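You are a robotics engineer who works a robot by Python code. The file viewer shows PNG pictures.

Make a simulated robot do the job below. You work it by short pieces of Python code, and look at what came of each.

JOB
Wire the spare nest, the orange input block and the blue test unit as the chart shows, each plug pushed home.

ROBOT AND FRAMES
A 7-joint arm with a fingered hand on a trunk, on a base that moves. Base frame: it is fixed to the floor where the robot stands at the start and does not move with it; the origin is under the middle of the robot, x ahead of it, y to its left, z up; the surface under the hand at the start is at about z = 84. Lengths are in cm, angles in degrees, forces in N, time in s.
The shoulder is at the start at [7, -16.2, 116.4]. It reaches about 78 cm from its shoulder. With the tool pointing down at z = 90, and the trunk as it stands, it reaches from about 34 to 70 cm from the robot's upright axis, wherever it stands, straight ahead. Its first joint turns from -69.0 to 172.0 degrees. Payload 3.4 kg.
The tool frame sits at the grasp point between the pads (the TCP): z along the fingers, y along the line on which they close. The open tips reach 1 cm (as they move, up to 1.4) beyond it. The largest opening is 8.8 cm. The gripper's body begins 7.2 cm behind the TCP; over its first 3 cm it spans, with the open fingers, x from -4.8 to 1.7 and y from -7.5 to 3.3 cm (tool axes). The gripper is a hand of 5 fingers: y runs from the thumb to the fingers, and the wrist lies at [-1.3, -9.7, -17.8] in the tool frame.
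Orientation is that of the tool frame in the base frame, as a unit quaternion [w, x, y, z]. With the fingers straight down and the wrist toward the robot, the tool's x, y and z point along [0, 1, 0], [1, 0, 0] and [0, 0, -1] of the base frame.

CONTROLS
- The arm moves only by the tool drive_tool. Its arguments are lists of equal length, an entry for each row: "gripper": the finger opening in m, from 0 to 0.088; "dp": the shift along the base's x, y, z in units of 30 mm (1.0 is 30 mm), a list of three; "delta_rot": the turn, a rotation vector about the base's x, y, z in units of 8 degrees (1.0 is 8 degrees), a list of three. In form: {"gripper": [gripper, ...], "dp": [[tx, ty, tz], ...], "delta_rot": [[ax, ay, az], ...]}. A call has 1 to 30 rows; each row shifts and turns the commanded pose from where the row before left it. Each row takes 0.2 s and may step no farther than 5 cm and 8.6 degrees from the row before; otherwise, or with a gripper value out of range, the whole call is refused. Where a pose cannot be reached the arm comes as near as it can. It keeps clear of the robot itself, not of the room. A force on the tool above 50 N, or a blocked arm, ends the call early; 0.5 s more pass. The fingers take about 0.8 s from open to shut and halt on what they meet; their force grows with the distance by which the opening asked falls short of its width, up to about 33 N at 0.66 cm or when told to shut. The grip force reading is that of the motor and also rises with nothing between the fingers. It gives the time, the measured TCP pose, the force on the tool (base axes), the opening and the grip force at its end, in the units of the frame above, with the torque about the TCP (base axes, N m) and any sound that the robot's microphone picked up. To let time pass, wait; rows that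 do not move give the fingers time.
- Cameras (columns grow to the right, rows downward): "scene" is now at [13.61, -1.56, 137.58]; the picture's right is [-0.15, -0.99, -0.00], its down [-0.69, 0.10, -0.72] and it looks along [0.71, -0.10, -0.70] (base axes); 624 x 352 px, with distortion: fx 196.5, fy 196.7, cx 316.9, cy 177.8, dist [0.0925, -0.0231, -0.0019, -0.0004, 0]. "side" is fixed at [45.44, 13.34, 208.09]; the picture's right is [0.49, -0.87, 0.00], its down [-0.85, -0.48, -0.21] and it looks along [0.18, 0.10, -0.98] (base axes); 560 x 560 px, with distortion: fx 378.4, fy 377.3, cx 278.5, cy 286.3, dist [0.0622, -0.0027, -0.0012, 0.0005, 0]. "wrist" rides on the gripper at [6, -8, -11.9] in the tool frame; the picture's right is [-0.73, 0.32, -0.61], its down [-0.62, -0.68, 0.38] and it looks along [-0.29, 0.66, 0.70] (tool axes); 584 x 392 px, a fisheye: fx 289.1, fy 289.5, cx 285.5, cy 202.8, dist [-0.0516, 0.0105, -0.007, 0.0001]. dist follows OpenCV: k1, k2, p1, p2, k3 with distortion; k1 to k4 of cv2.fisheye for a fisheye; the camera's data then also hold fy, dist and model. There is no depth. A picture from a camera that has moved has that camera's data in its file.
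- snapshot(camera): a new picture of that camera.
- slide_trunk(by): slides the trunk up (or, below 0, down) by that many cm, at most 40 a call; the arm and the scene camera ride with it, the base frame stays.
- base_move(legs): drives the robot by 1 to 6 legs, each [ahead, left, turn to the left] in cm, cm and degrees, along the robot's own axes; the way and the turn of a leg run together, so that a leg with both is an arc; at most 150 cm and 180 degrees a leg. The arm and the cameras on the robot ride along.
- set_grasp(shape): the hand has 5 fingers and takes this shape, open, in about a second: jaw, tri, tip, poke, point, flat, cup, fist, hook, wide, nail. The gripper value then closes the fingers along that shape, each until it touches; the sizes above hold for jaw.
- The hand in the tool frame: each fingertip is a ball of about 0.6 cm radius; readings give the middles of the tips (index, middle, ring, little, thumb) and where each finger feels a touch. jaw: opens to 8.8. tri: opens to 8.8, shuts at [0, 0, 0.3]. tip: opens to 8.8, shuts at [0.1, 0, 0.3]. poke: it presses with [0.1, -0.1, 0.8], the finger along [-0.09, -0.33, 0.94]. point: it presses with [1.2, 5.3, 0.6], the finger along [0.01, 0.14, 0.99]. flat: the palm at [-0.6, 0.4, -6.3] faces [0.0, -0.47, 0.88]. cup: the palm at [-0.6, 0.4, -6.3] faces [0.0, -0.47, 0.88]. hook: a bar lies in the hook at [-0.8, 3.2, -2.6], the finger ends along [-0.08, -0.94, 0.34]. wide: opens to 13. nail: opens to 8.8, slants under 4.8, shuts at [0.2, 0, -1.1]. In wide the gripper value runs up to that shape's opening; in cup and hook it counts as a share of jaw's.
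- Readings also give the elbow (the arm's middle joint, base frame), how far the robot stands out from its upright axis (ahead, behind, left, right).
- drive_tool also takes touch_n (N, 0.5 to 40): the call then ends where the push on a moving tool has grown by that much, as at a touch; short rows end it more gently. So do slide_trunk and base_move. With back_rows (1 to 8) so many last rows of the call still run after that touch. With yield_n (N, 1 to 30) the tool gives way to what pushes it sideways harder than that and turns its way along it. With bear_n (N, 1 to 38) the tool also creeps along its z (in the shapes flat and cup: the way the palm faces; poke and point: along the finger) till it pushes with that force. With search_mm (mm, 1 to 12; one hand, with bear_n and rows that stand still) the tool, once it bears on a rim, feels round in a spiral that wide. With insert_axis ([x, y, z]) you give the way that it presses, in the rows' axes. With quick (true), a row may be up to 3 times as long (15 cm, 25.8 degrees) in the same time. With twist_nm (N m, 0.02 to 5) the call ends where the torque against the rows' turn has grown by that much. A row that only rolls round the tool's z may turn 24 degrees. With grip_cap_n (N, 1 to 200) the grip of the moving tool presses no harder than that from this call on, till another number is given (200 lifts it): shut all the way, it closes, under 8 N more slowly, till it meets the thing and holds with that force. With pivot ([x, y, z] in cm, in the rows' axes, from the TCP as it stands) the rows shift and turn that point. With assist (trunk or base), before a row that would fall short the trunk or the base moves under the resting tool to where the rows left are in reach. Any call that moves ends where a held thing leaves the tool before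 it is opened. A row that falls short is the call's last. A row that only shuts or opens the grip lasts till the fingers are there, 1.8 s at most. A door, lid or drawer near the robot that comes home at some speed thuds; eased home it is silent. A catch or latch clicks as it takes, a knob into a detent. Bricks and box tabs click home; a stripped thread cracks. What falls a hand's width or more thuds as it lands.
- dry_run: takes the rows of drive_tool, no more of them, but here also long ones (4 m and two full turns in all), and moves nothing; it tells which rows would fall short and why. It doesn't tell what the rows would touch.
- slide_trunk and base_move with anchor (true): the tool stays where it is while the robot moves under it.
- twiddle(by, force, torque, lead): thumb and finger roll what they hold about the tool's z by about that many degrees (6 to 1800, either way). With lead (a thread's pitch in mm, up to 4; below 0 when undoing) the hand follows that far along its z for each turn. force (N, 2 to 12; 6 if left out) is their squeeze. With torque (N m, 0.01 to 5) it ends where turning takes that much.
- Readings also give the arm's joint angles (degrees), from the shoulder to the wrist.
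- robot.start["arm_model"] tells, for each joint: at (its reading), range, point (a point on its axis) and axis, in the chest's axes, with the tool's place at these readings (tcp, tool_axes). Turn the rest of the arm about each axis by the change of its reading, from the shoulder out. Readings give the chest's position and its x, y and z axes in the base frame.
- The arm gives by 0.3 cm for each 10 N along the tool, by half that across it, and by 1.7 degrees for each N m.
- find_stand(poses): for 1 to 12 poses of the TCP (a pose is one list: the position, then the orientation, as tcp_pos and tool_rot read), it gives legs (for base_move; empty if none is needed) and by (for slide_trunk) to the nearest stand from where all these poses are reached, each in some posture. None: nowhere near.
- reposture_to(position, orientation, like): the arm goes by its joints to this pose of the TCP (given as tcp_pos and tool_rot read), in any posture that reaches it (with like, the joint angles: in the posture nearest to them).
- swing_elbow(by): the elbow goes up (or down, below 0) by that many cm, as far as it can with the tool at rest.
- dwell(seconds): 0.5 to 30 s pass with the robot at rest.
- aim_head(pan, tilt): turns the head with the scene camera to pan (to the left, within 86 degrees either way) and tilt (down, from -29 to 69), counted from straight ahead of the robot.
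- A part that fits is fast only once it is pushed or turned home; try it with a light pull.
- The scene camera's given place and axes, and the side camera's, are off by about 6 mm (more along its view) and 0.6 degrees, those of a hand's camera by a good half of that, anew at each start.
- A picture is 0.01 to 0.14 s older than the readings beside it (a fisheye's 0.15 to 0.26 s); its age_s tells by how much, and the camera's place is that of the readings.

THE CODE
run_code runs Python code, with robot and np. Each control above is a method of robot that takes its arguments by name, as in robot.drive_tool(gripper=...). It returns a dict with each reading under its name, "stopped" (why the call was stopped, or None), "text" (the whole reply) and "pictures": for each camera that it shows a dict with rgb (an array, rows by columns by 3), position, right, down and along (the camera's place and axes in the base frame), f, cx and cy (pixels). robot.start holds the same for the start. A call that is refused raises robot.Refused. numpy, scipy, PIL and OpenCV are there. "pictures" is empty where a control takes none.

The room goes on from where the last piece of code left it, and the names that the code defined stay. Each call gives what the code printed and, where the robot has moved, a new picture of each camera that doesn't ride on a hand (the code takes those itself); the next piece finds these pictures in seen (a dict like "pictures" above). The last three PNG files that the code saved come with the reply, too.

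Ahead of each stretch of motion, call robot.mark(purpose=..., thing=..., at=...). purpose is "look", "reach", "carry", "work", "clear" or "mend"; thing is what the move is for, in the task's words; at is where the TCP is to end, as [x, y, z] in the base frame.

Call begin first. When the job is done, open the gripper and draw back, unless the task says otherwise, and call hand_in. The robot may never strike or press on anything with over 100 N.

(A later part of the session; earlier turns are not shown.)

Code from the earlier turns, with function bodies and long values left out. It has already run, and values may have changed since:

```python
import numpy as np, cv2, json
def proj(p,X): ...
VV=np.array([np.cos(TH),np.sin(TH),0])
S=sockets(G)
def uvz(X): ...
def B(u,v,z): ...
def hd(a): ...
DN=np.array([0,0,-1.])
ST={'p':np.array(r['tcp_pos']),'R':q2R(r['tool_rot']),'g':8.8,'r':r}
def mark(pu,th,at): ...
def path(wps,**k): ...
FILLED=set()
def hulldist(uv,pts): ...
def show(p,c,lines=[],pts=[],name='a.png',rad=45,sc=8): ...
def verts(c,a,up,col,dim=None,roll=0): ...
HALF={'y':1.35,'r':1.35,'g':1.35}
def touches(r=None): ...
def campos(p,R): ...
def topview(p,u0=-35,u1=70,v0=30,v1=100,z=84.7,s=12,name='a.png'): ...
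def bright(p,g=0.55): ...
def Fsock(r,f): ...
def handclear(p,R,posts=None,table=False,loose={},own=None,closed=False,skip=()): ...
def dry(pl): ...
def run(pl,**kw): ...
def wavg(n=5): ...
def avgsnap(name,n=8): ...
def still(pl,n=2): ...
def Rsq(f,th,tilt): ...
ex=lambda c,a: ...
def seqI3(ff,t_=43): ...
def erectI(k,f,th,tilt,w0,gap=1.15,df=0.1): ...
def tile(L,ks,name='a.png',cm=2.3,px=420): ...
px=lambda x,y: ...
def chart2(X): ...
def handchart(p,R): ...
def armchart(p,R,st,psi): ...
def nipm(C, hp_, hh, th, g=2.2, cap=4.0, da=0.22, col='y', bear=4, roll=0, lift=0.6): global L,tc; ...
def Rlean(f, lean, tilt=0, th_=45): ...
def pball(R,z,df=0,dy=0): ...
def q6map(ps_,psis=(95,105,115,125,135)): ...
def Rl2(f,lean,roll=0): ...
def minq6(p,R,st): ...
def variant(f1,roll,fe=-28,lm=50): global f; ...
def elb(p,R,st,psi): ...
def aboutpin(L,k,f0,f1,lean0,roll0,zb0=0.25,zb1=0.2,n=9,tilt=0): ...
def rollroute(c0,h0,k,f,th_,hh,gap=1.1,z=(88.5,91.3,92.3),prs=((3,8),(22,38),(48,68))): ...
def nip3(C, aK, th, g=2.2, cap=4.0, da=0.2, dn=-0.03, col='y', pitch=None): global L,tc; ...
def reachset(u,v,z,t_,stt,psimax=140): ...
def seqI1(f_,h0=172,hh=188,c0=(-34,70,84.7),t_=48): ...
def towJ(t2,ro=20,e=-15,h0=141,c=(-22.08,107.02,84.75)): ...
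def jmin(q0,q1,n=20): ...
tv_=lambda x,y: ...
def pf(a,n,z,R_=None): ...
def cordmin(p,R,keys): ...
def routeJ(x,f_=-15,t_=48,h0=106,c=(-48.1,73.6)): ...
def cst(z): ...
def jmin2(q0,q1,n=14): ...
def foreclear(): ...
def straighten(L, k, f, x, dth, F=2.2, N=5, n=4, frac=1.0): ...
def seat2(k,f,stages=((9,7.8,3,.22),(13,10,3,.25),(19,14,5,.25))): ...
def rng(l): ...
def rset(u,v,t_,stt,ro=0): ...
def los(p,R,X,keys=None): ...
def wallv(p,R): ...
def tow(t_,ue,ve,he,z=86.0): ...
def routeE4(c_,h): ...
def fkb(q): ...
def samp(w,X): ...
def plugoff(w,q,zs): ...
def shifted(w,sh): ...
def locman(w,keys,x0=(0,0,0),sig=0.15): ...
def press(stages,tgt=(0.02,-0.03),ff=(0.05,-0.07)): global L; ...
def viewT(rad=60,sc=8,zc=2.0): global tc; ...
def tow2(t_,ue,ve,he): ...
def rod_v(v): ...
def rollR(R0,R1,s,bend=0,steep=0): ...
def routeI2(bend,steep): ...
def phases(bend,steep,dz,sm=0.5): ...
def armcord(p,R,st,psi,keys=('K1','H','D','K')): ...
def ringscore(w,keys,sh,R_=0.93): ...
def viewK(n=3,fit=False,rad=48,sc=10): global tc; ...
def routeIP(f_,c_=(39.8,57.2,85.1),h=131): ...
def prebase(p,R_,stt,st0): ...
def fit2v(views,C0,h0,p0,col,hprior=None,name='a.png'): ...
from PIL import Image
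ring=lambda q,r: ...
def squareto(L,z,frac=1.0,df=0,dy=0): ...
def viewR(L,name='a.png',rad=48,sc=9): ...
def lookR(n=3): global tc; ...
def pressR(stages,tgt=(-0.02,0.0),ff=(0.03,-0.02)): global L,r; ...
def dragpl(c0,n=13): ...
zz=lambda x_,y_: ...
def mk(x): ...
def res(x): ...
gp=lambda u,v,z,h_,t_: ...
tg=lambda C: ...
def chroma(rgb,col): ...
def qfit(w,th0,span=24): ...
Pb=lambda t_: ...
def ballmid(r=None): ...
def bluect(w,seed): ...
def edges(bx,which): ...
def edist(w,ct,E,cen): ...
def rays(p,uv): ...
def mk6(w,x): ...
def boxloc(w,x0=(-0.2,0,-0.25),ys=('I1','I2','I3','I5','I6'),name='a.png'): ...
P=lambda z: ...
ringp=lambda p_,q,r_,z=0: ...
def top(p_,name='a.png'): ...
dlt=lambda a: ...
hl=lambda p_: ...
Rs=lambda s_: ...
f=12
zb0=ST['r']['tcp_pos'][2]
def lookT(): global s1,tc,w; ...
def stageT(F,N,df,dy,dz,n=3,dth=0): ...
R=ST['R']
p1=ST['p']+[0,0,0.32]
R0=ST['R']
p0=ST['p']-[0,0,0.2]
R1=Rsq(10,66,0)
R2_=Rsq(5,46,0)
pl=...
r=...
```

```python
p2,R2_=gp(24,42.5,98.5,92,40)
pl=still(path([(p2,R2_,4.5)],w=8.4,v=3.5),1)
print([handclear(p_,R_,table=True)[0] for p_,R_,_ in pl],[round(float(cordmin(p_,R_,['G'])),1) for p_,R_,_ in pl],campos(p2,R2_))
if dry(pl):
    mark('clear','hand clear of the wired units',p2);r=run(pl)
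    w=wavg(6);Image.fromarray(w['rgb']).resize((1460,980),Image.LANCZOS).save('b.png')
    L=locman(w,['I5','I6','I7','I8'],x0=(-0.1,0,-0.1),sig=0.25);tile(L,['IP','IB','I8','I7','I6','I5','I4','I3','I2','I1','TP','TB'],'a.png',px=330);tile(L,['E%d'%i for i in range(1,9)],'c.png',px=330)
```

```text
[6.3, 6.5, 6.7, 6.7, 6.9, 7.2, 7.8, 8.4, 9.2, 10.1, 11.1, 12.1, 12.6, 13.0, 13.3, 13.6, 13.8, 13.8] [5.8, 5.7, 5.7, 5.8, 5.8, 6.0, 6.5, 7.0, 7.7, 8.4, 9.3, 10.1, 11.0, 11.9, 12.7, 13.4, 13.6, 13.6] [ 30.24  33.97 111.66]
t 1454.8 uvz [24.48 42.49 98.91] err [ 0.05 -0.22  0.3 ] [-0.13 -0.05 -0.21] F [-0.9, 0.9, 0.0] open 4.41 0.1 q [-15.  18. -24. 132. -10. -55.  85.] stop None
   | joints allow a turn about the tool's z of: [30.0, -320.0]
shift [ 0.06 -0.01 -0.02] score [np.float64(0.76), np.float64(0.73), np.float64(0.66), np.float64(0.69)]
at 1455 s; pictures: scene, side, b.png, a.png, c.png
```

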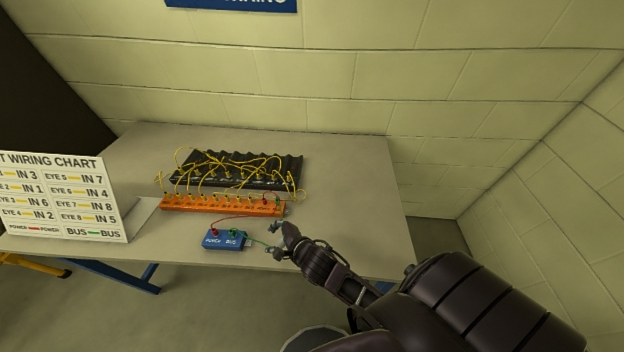

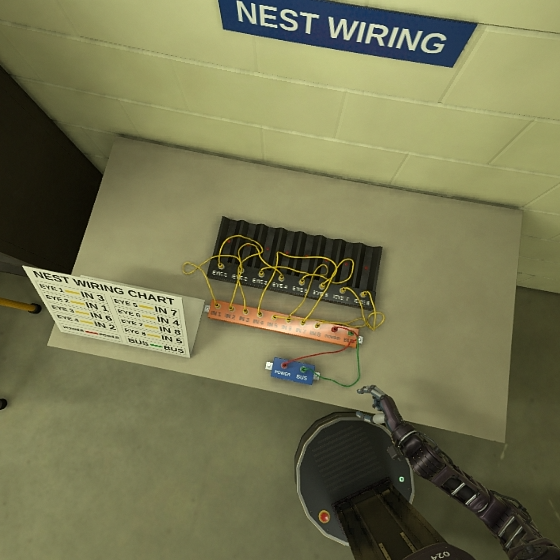

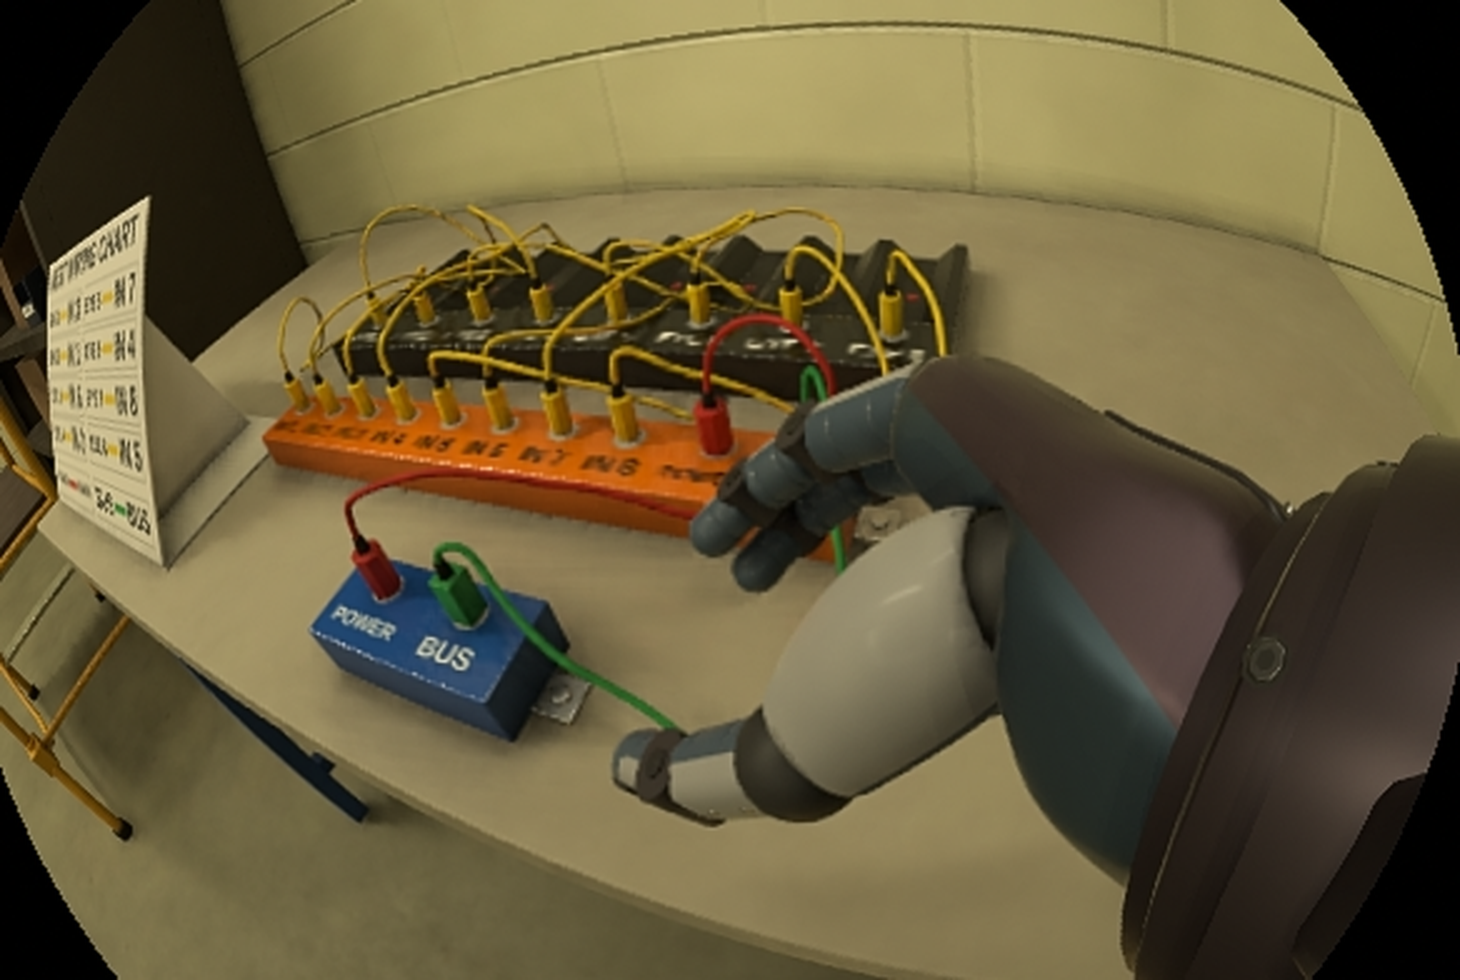

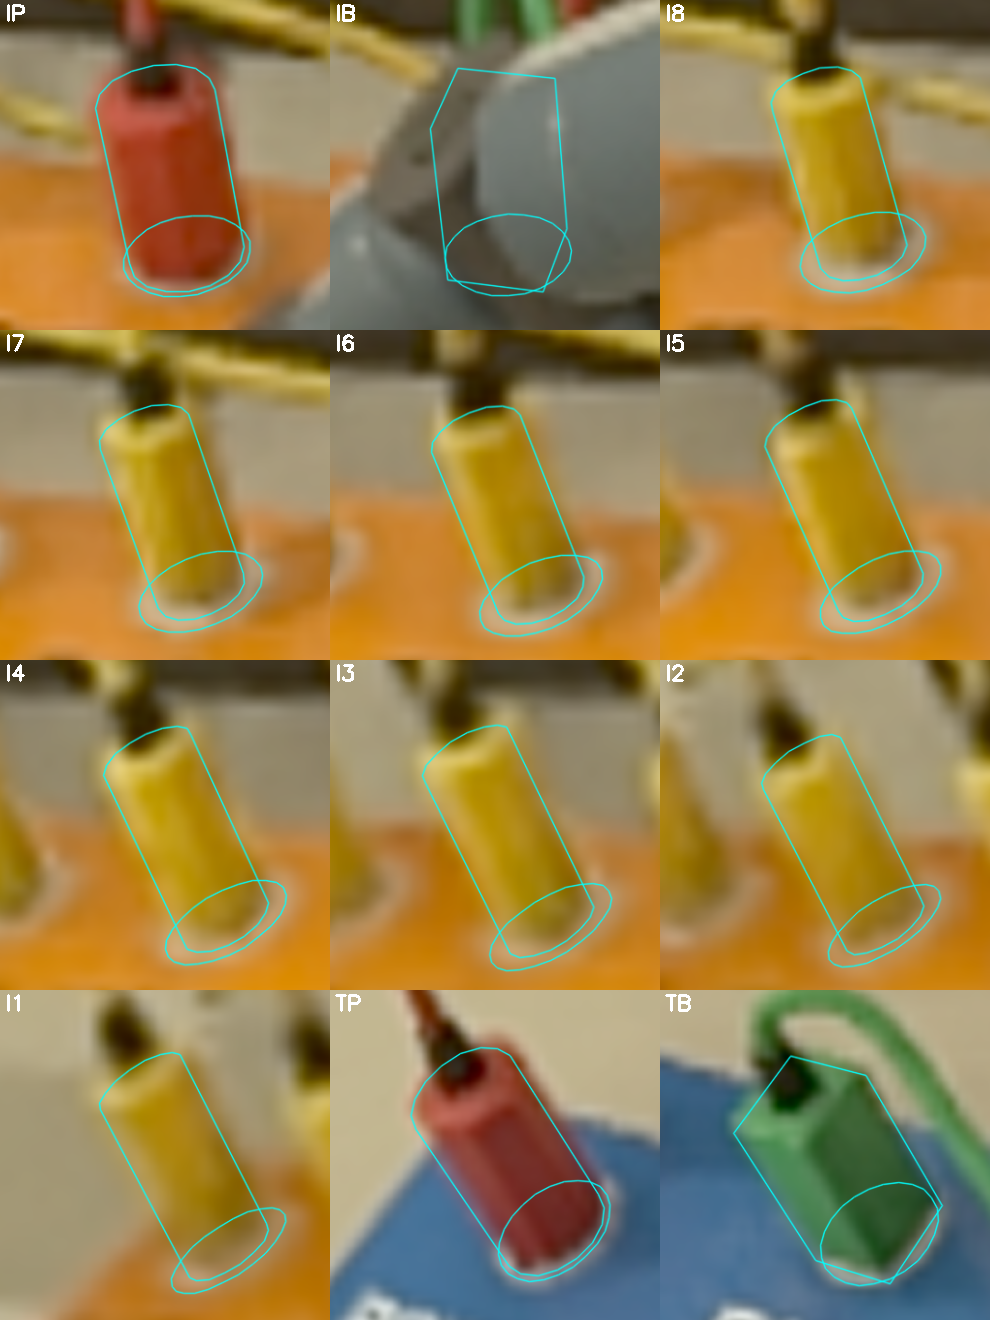

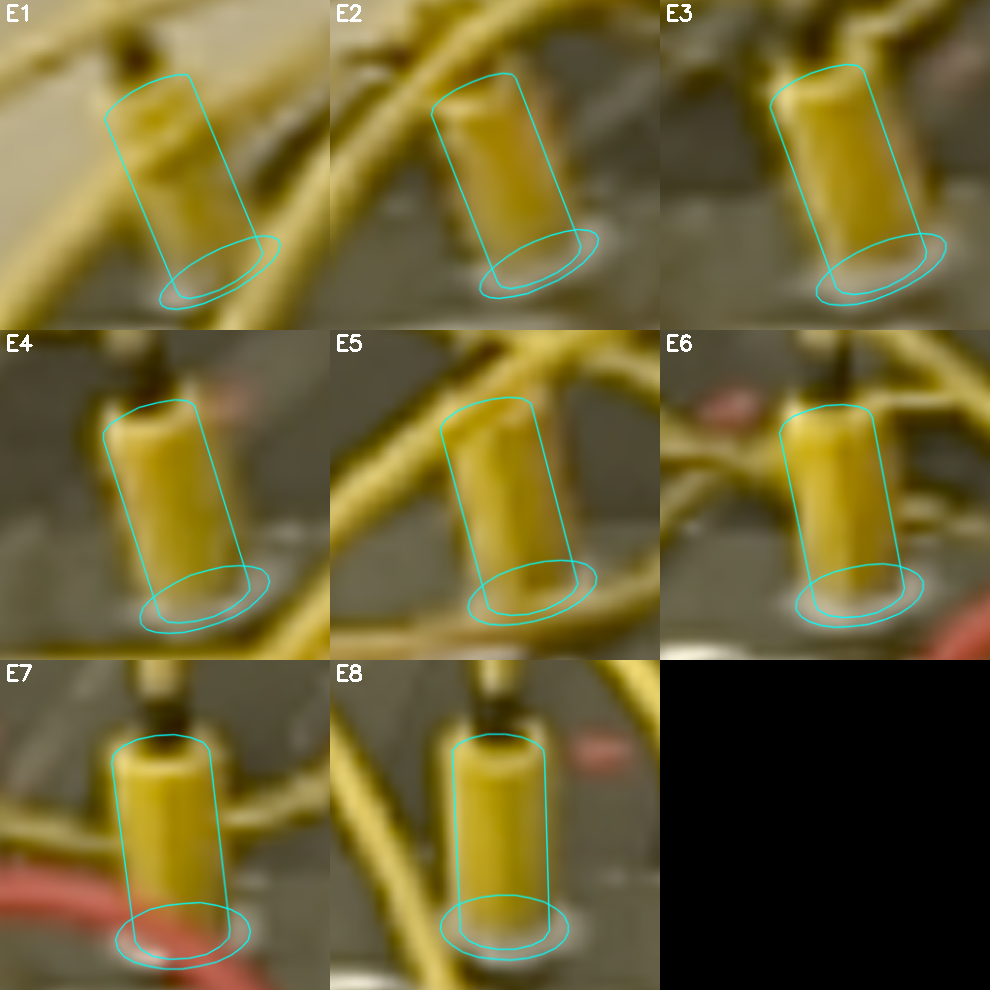

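```python
s1=avgsnap('side',10);s2=avgsnap('scene',10)
ol=lambda p_,q,col:hulldist(proj(p_,verts(S[q]+[0,0,HALF[col]],DN,VV,col)),np.zeros((1,2)))[1]
a=show(bright(s2,0.8),S['IB']+B(-3,0,1.5),[ol(s2,'IB','g'),ol(s2,'IP','r'),ol(s2,'I8','y')],[],None,rad=24,sc=14);b_=show(bright(s1,0.8),S['IB']+B(-3,0,1.5),[ol(s1,'IB','g'),ol(s1,'IP','r')],[],None,rad=24,sc=14)
Image.fromarray(np.hstack([a,b_])).save('a.png')
topview(s1,u0=-36,u1=35,v0=40,v1=96,z=88.5,s=20,name='b.png')
Image.fromarray(s1['rgb'][255:370,15:215]).resize((1200,690),Image.LANCZOS).save('c.png')
```

```text
at 1455 s; pictures: a.png, b.png, c.png
```

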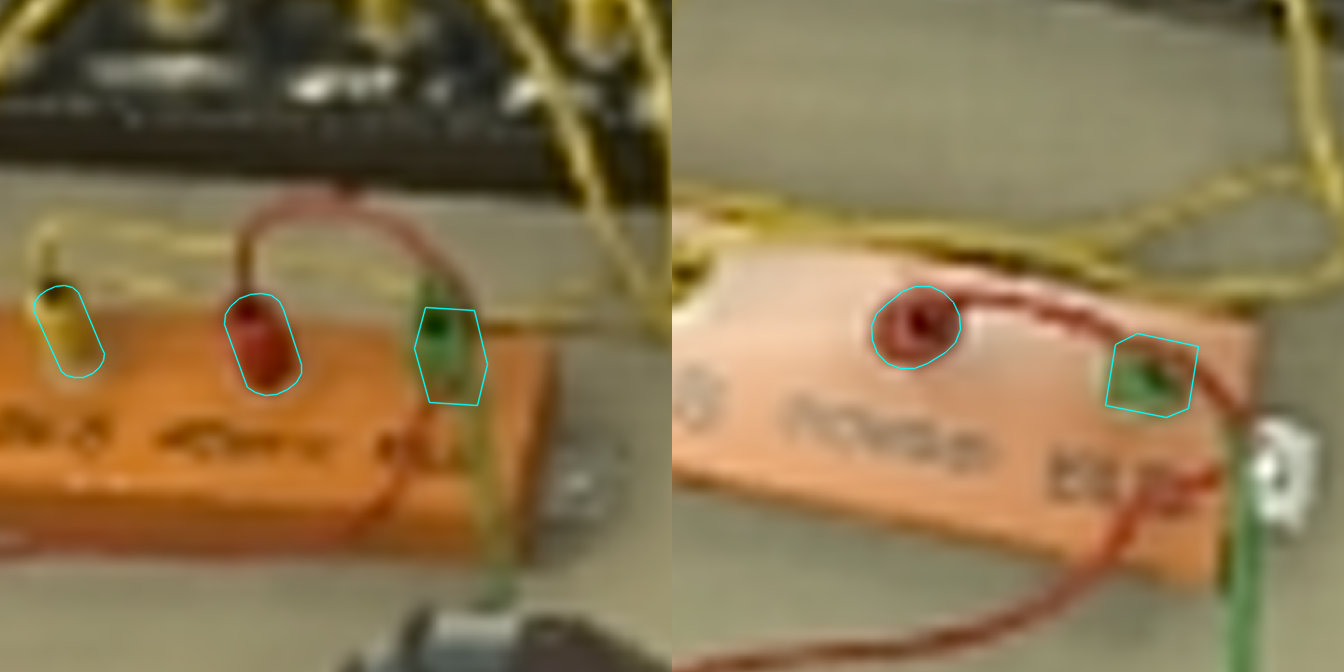

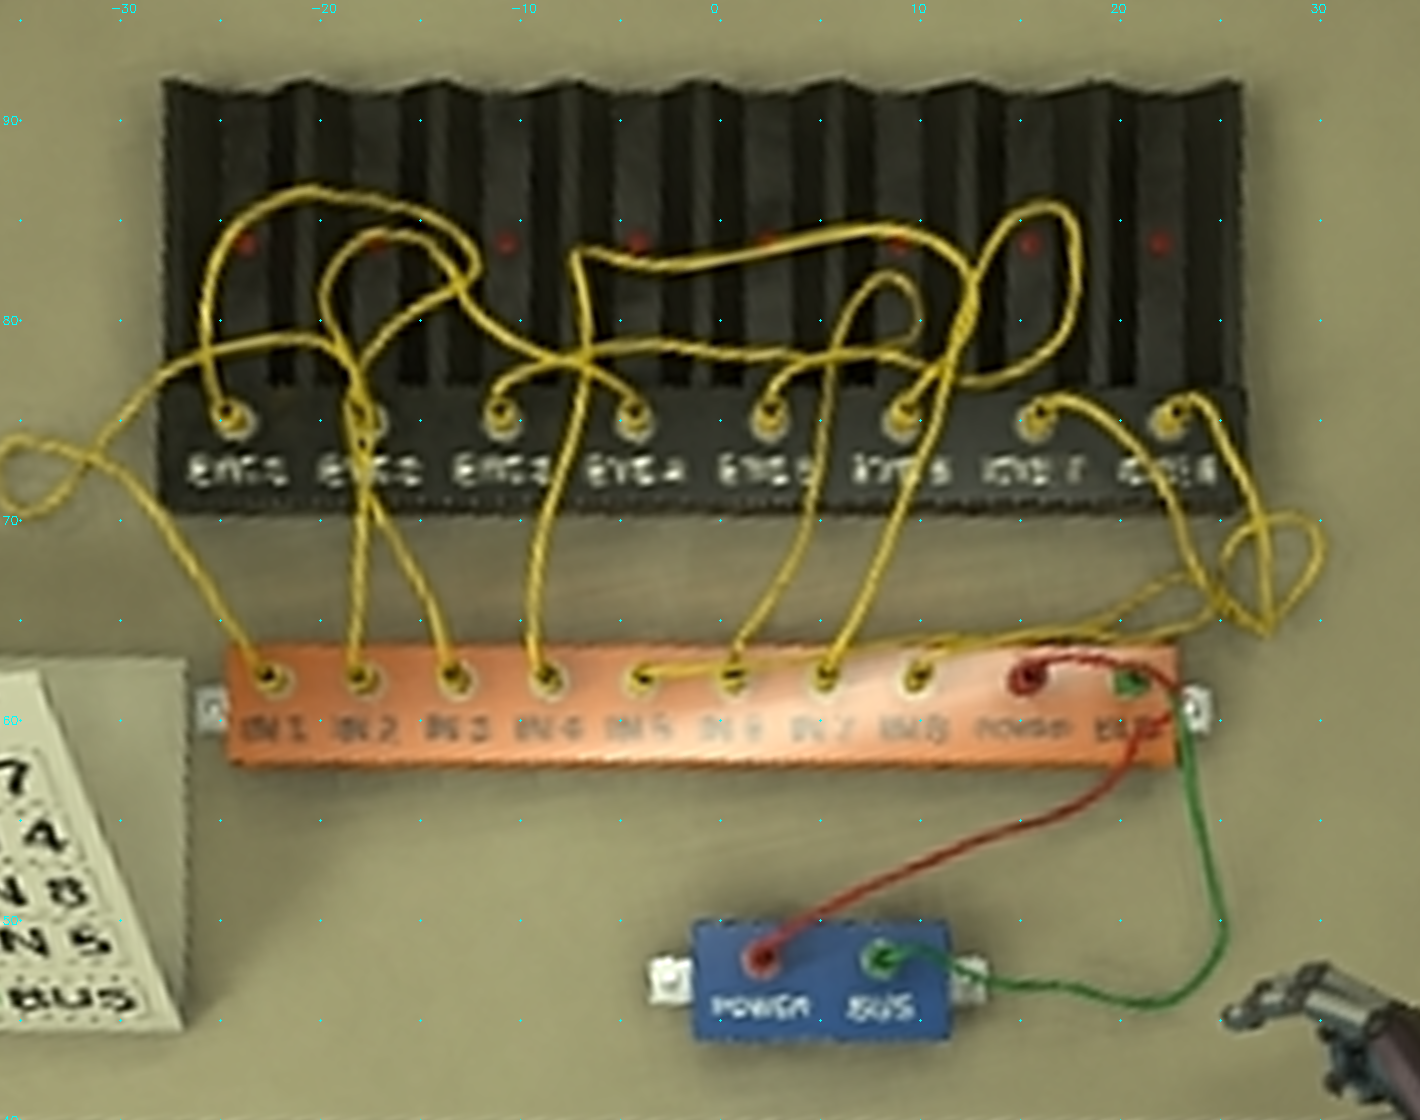

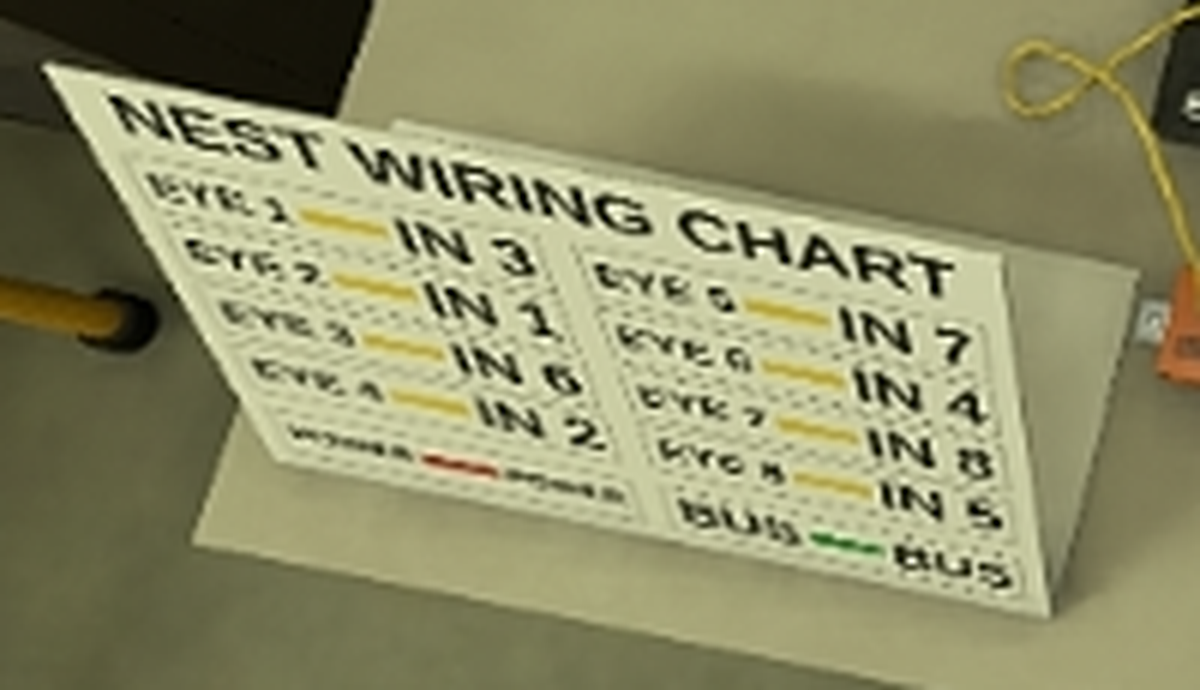

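Request:
hand_in()

```text
Handed in.
```

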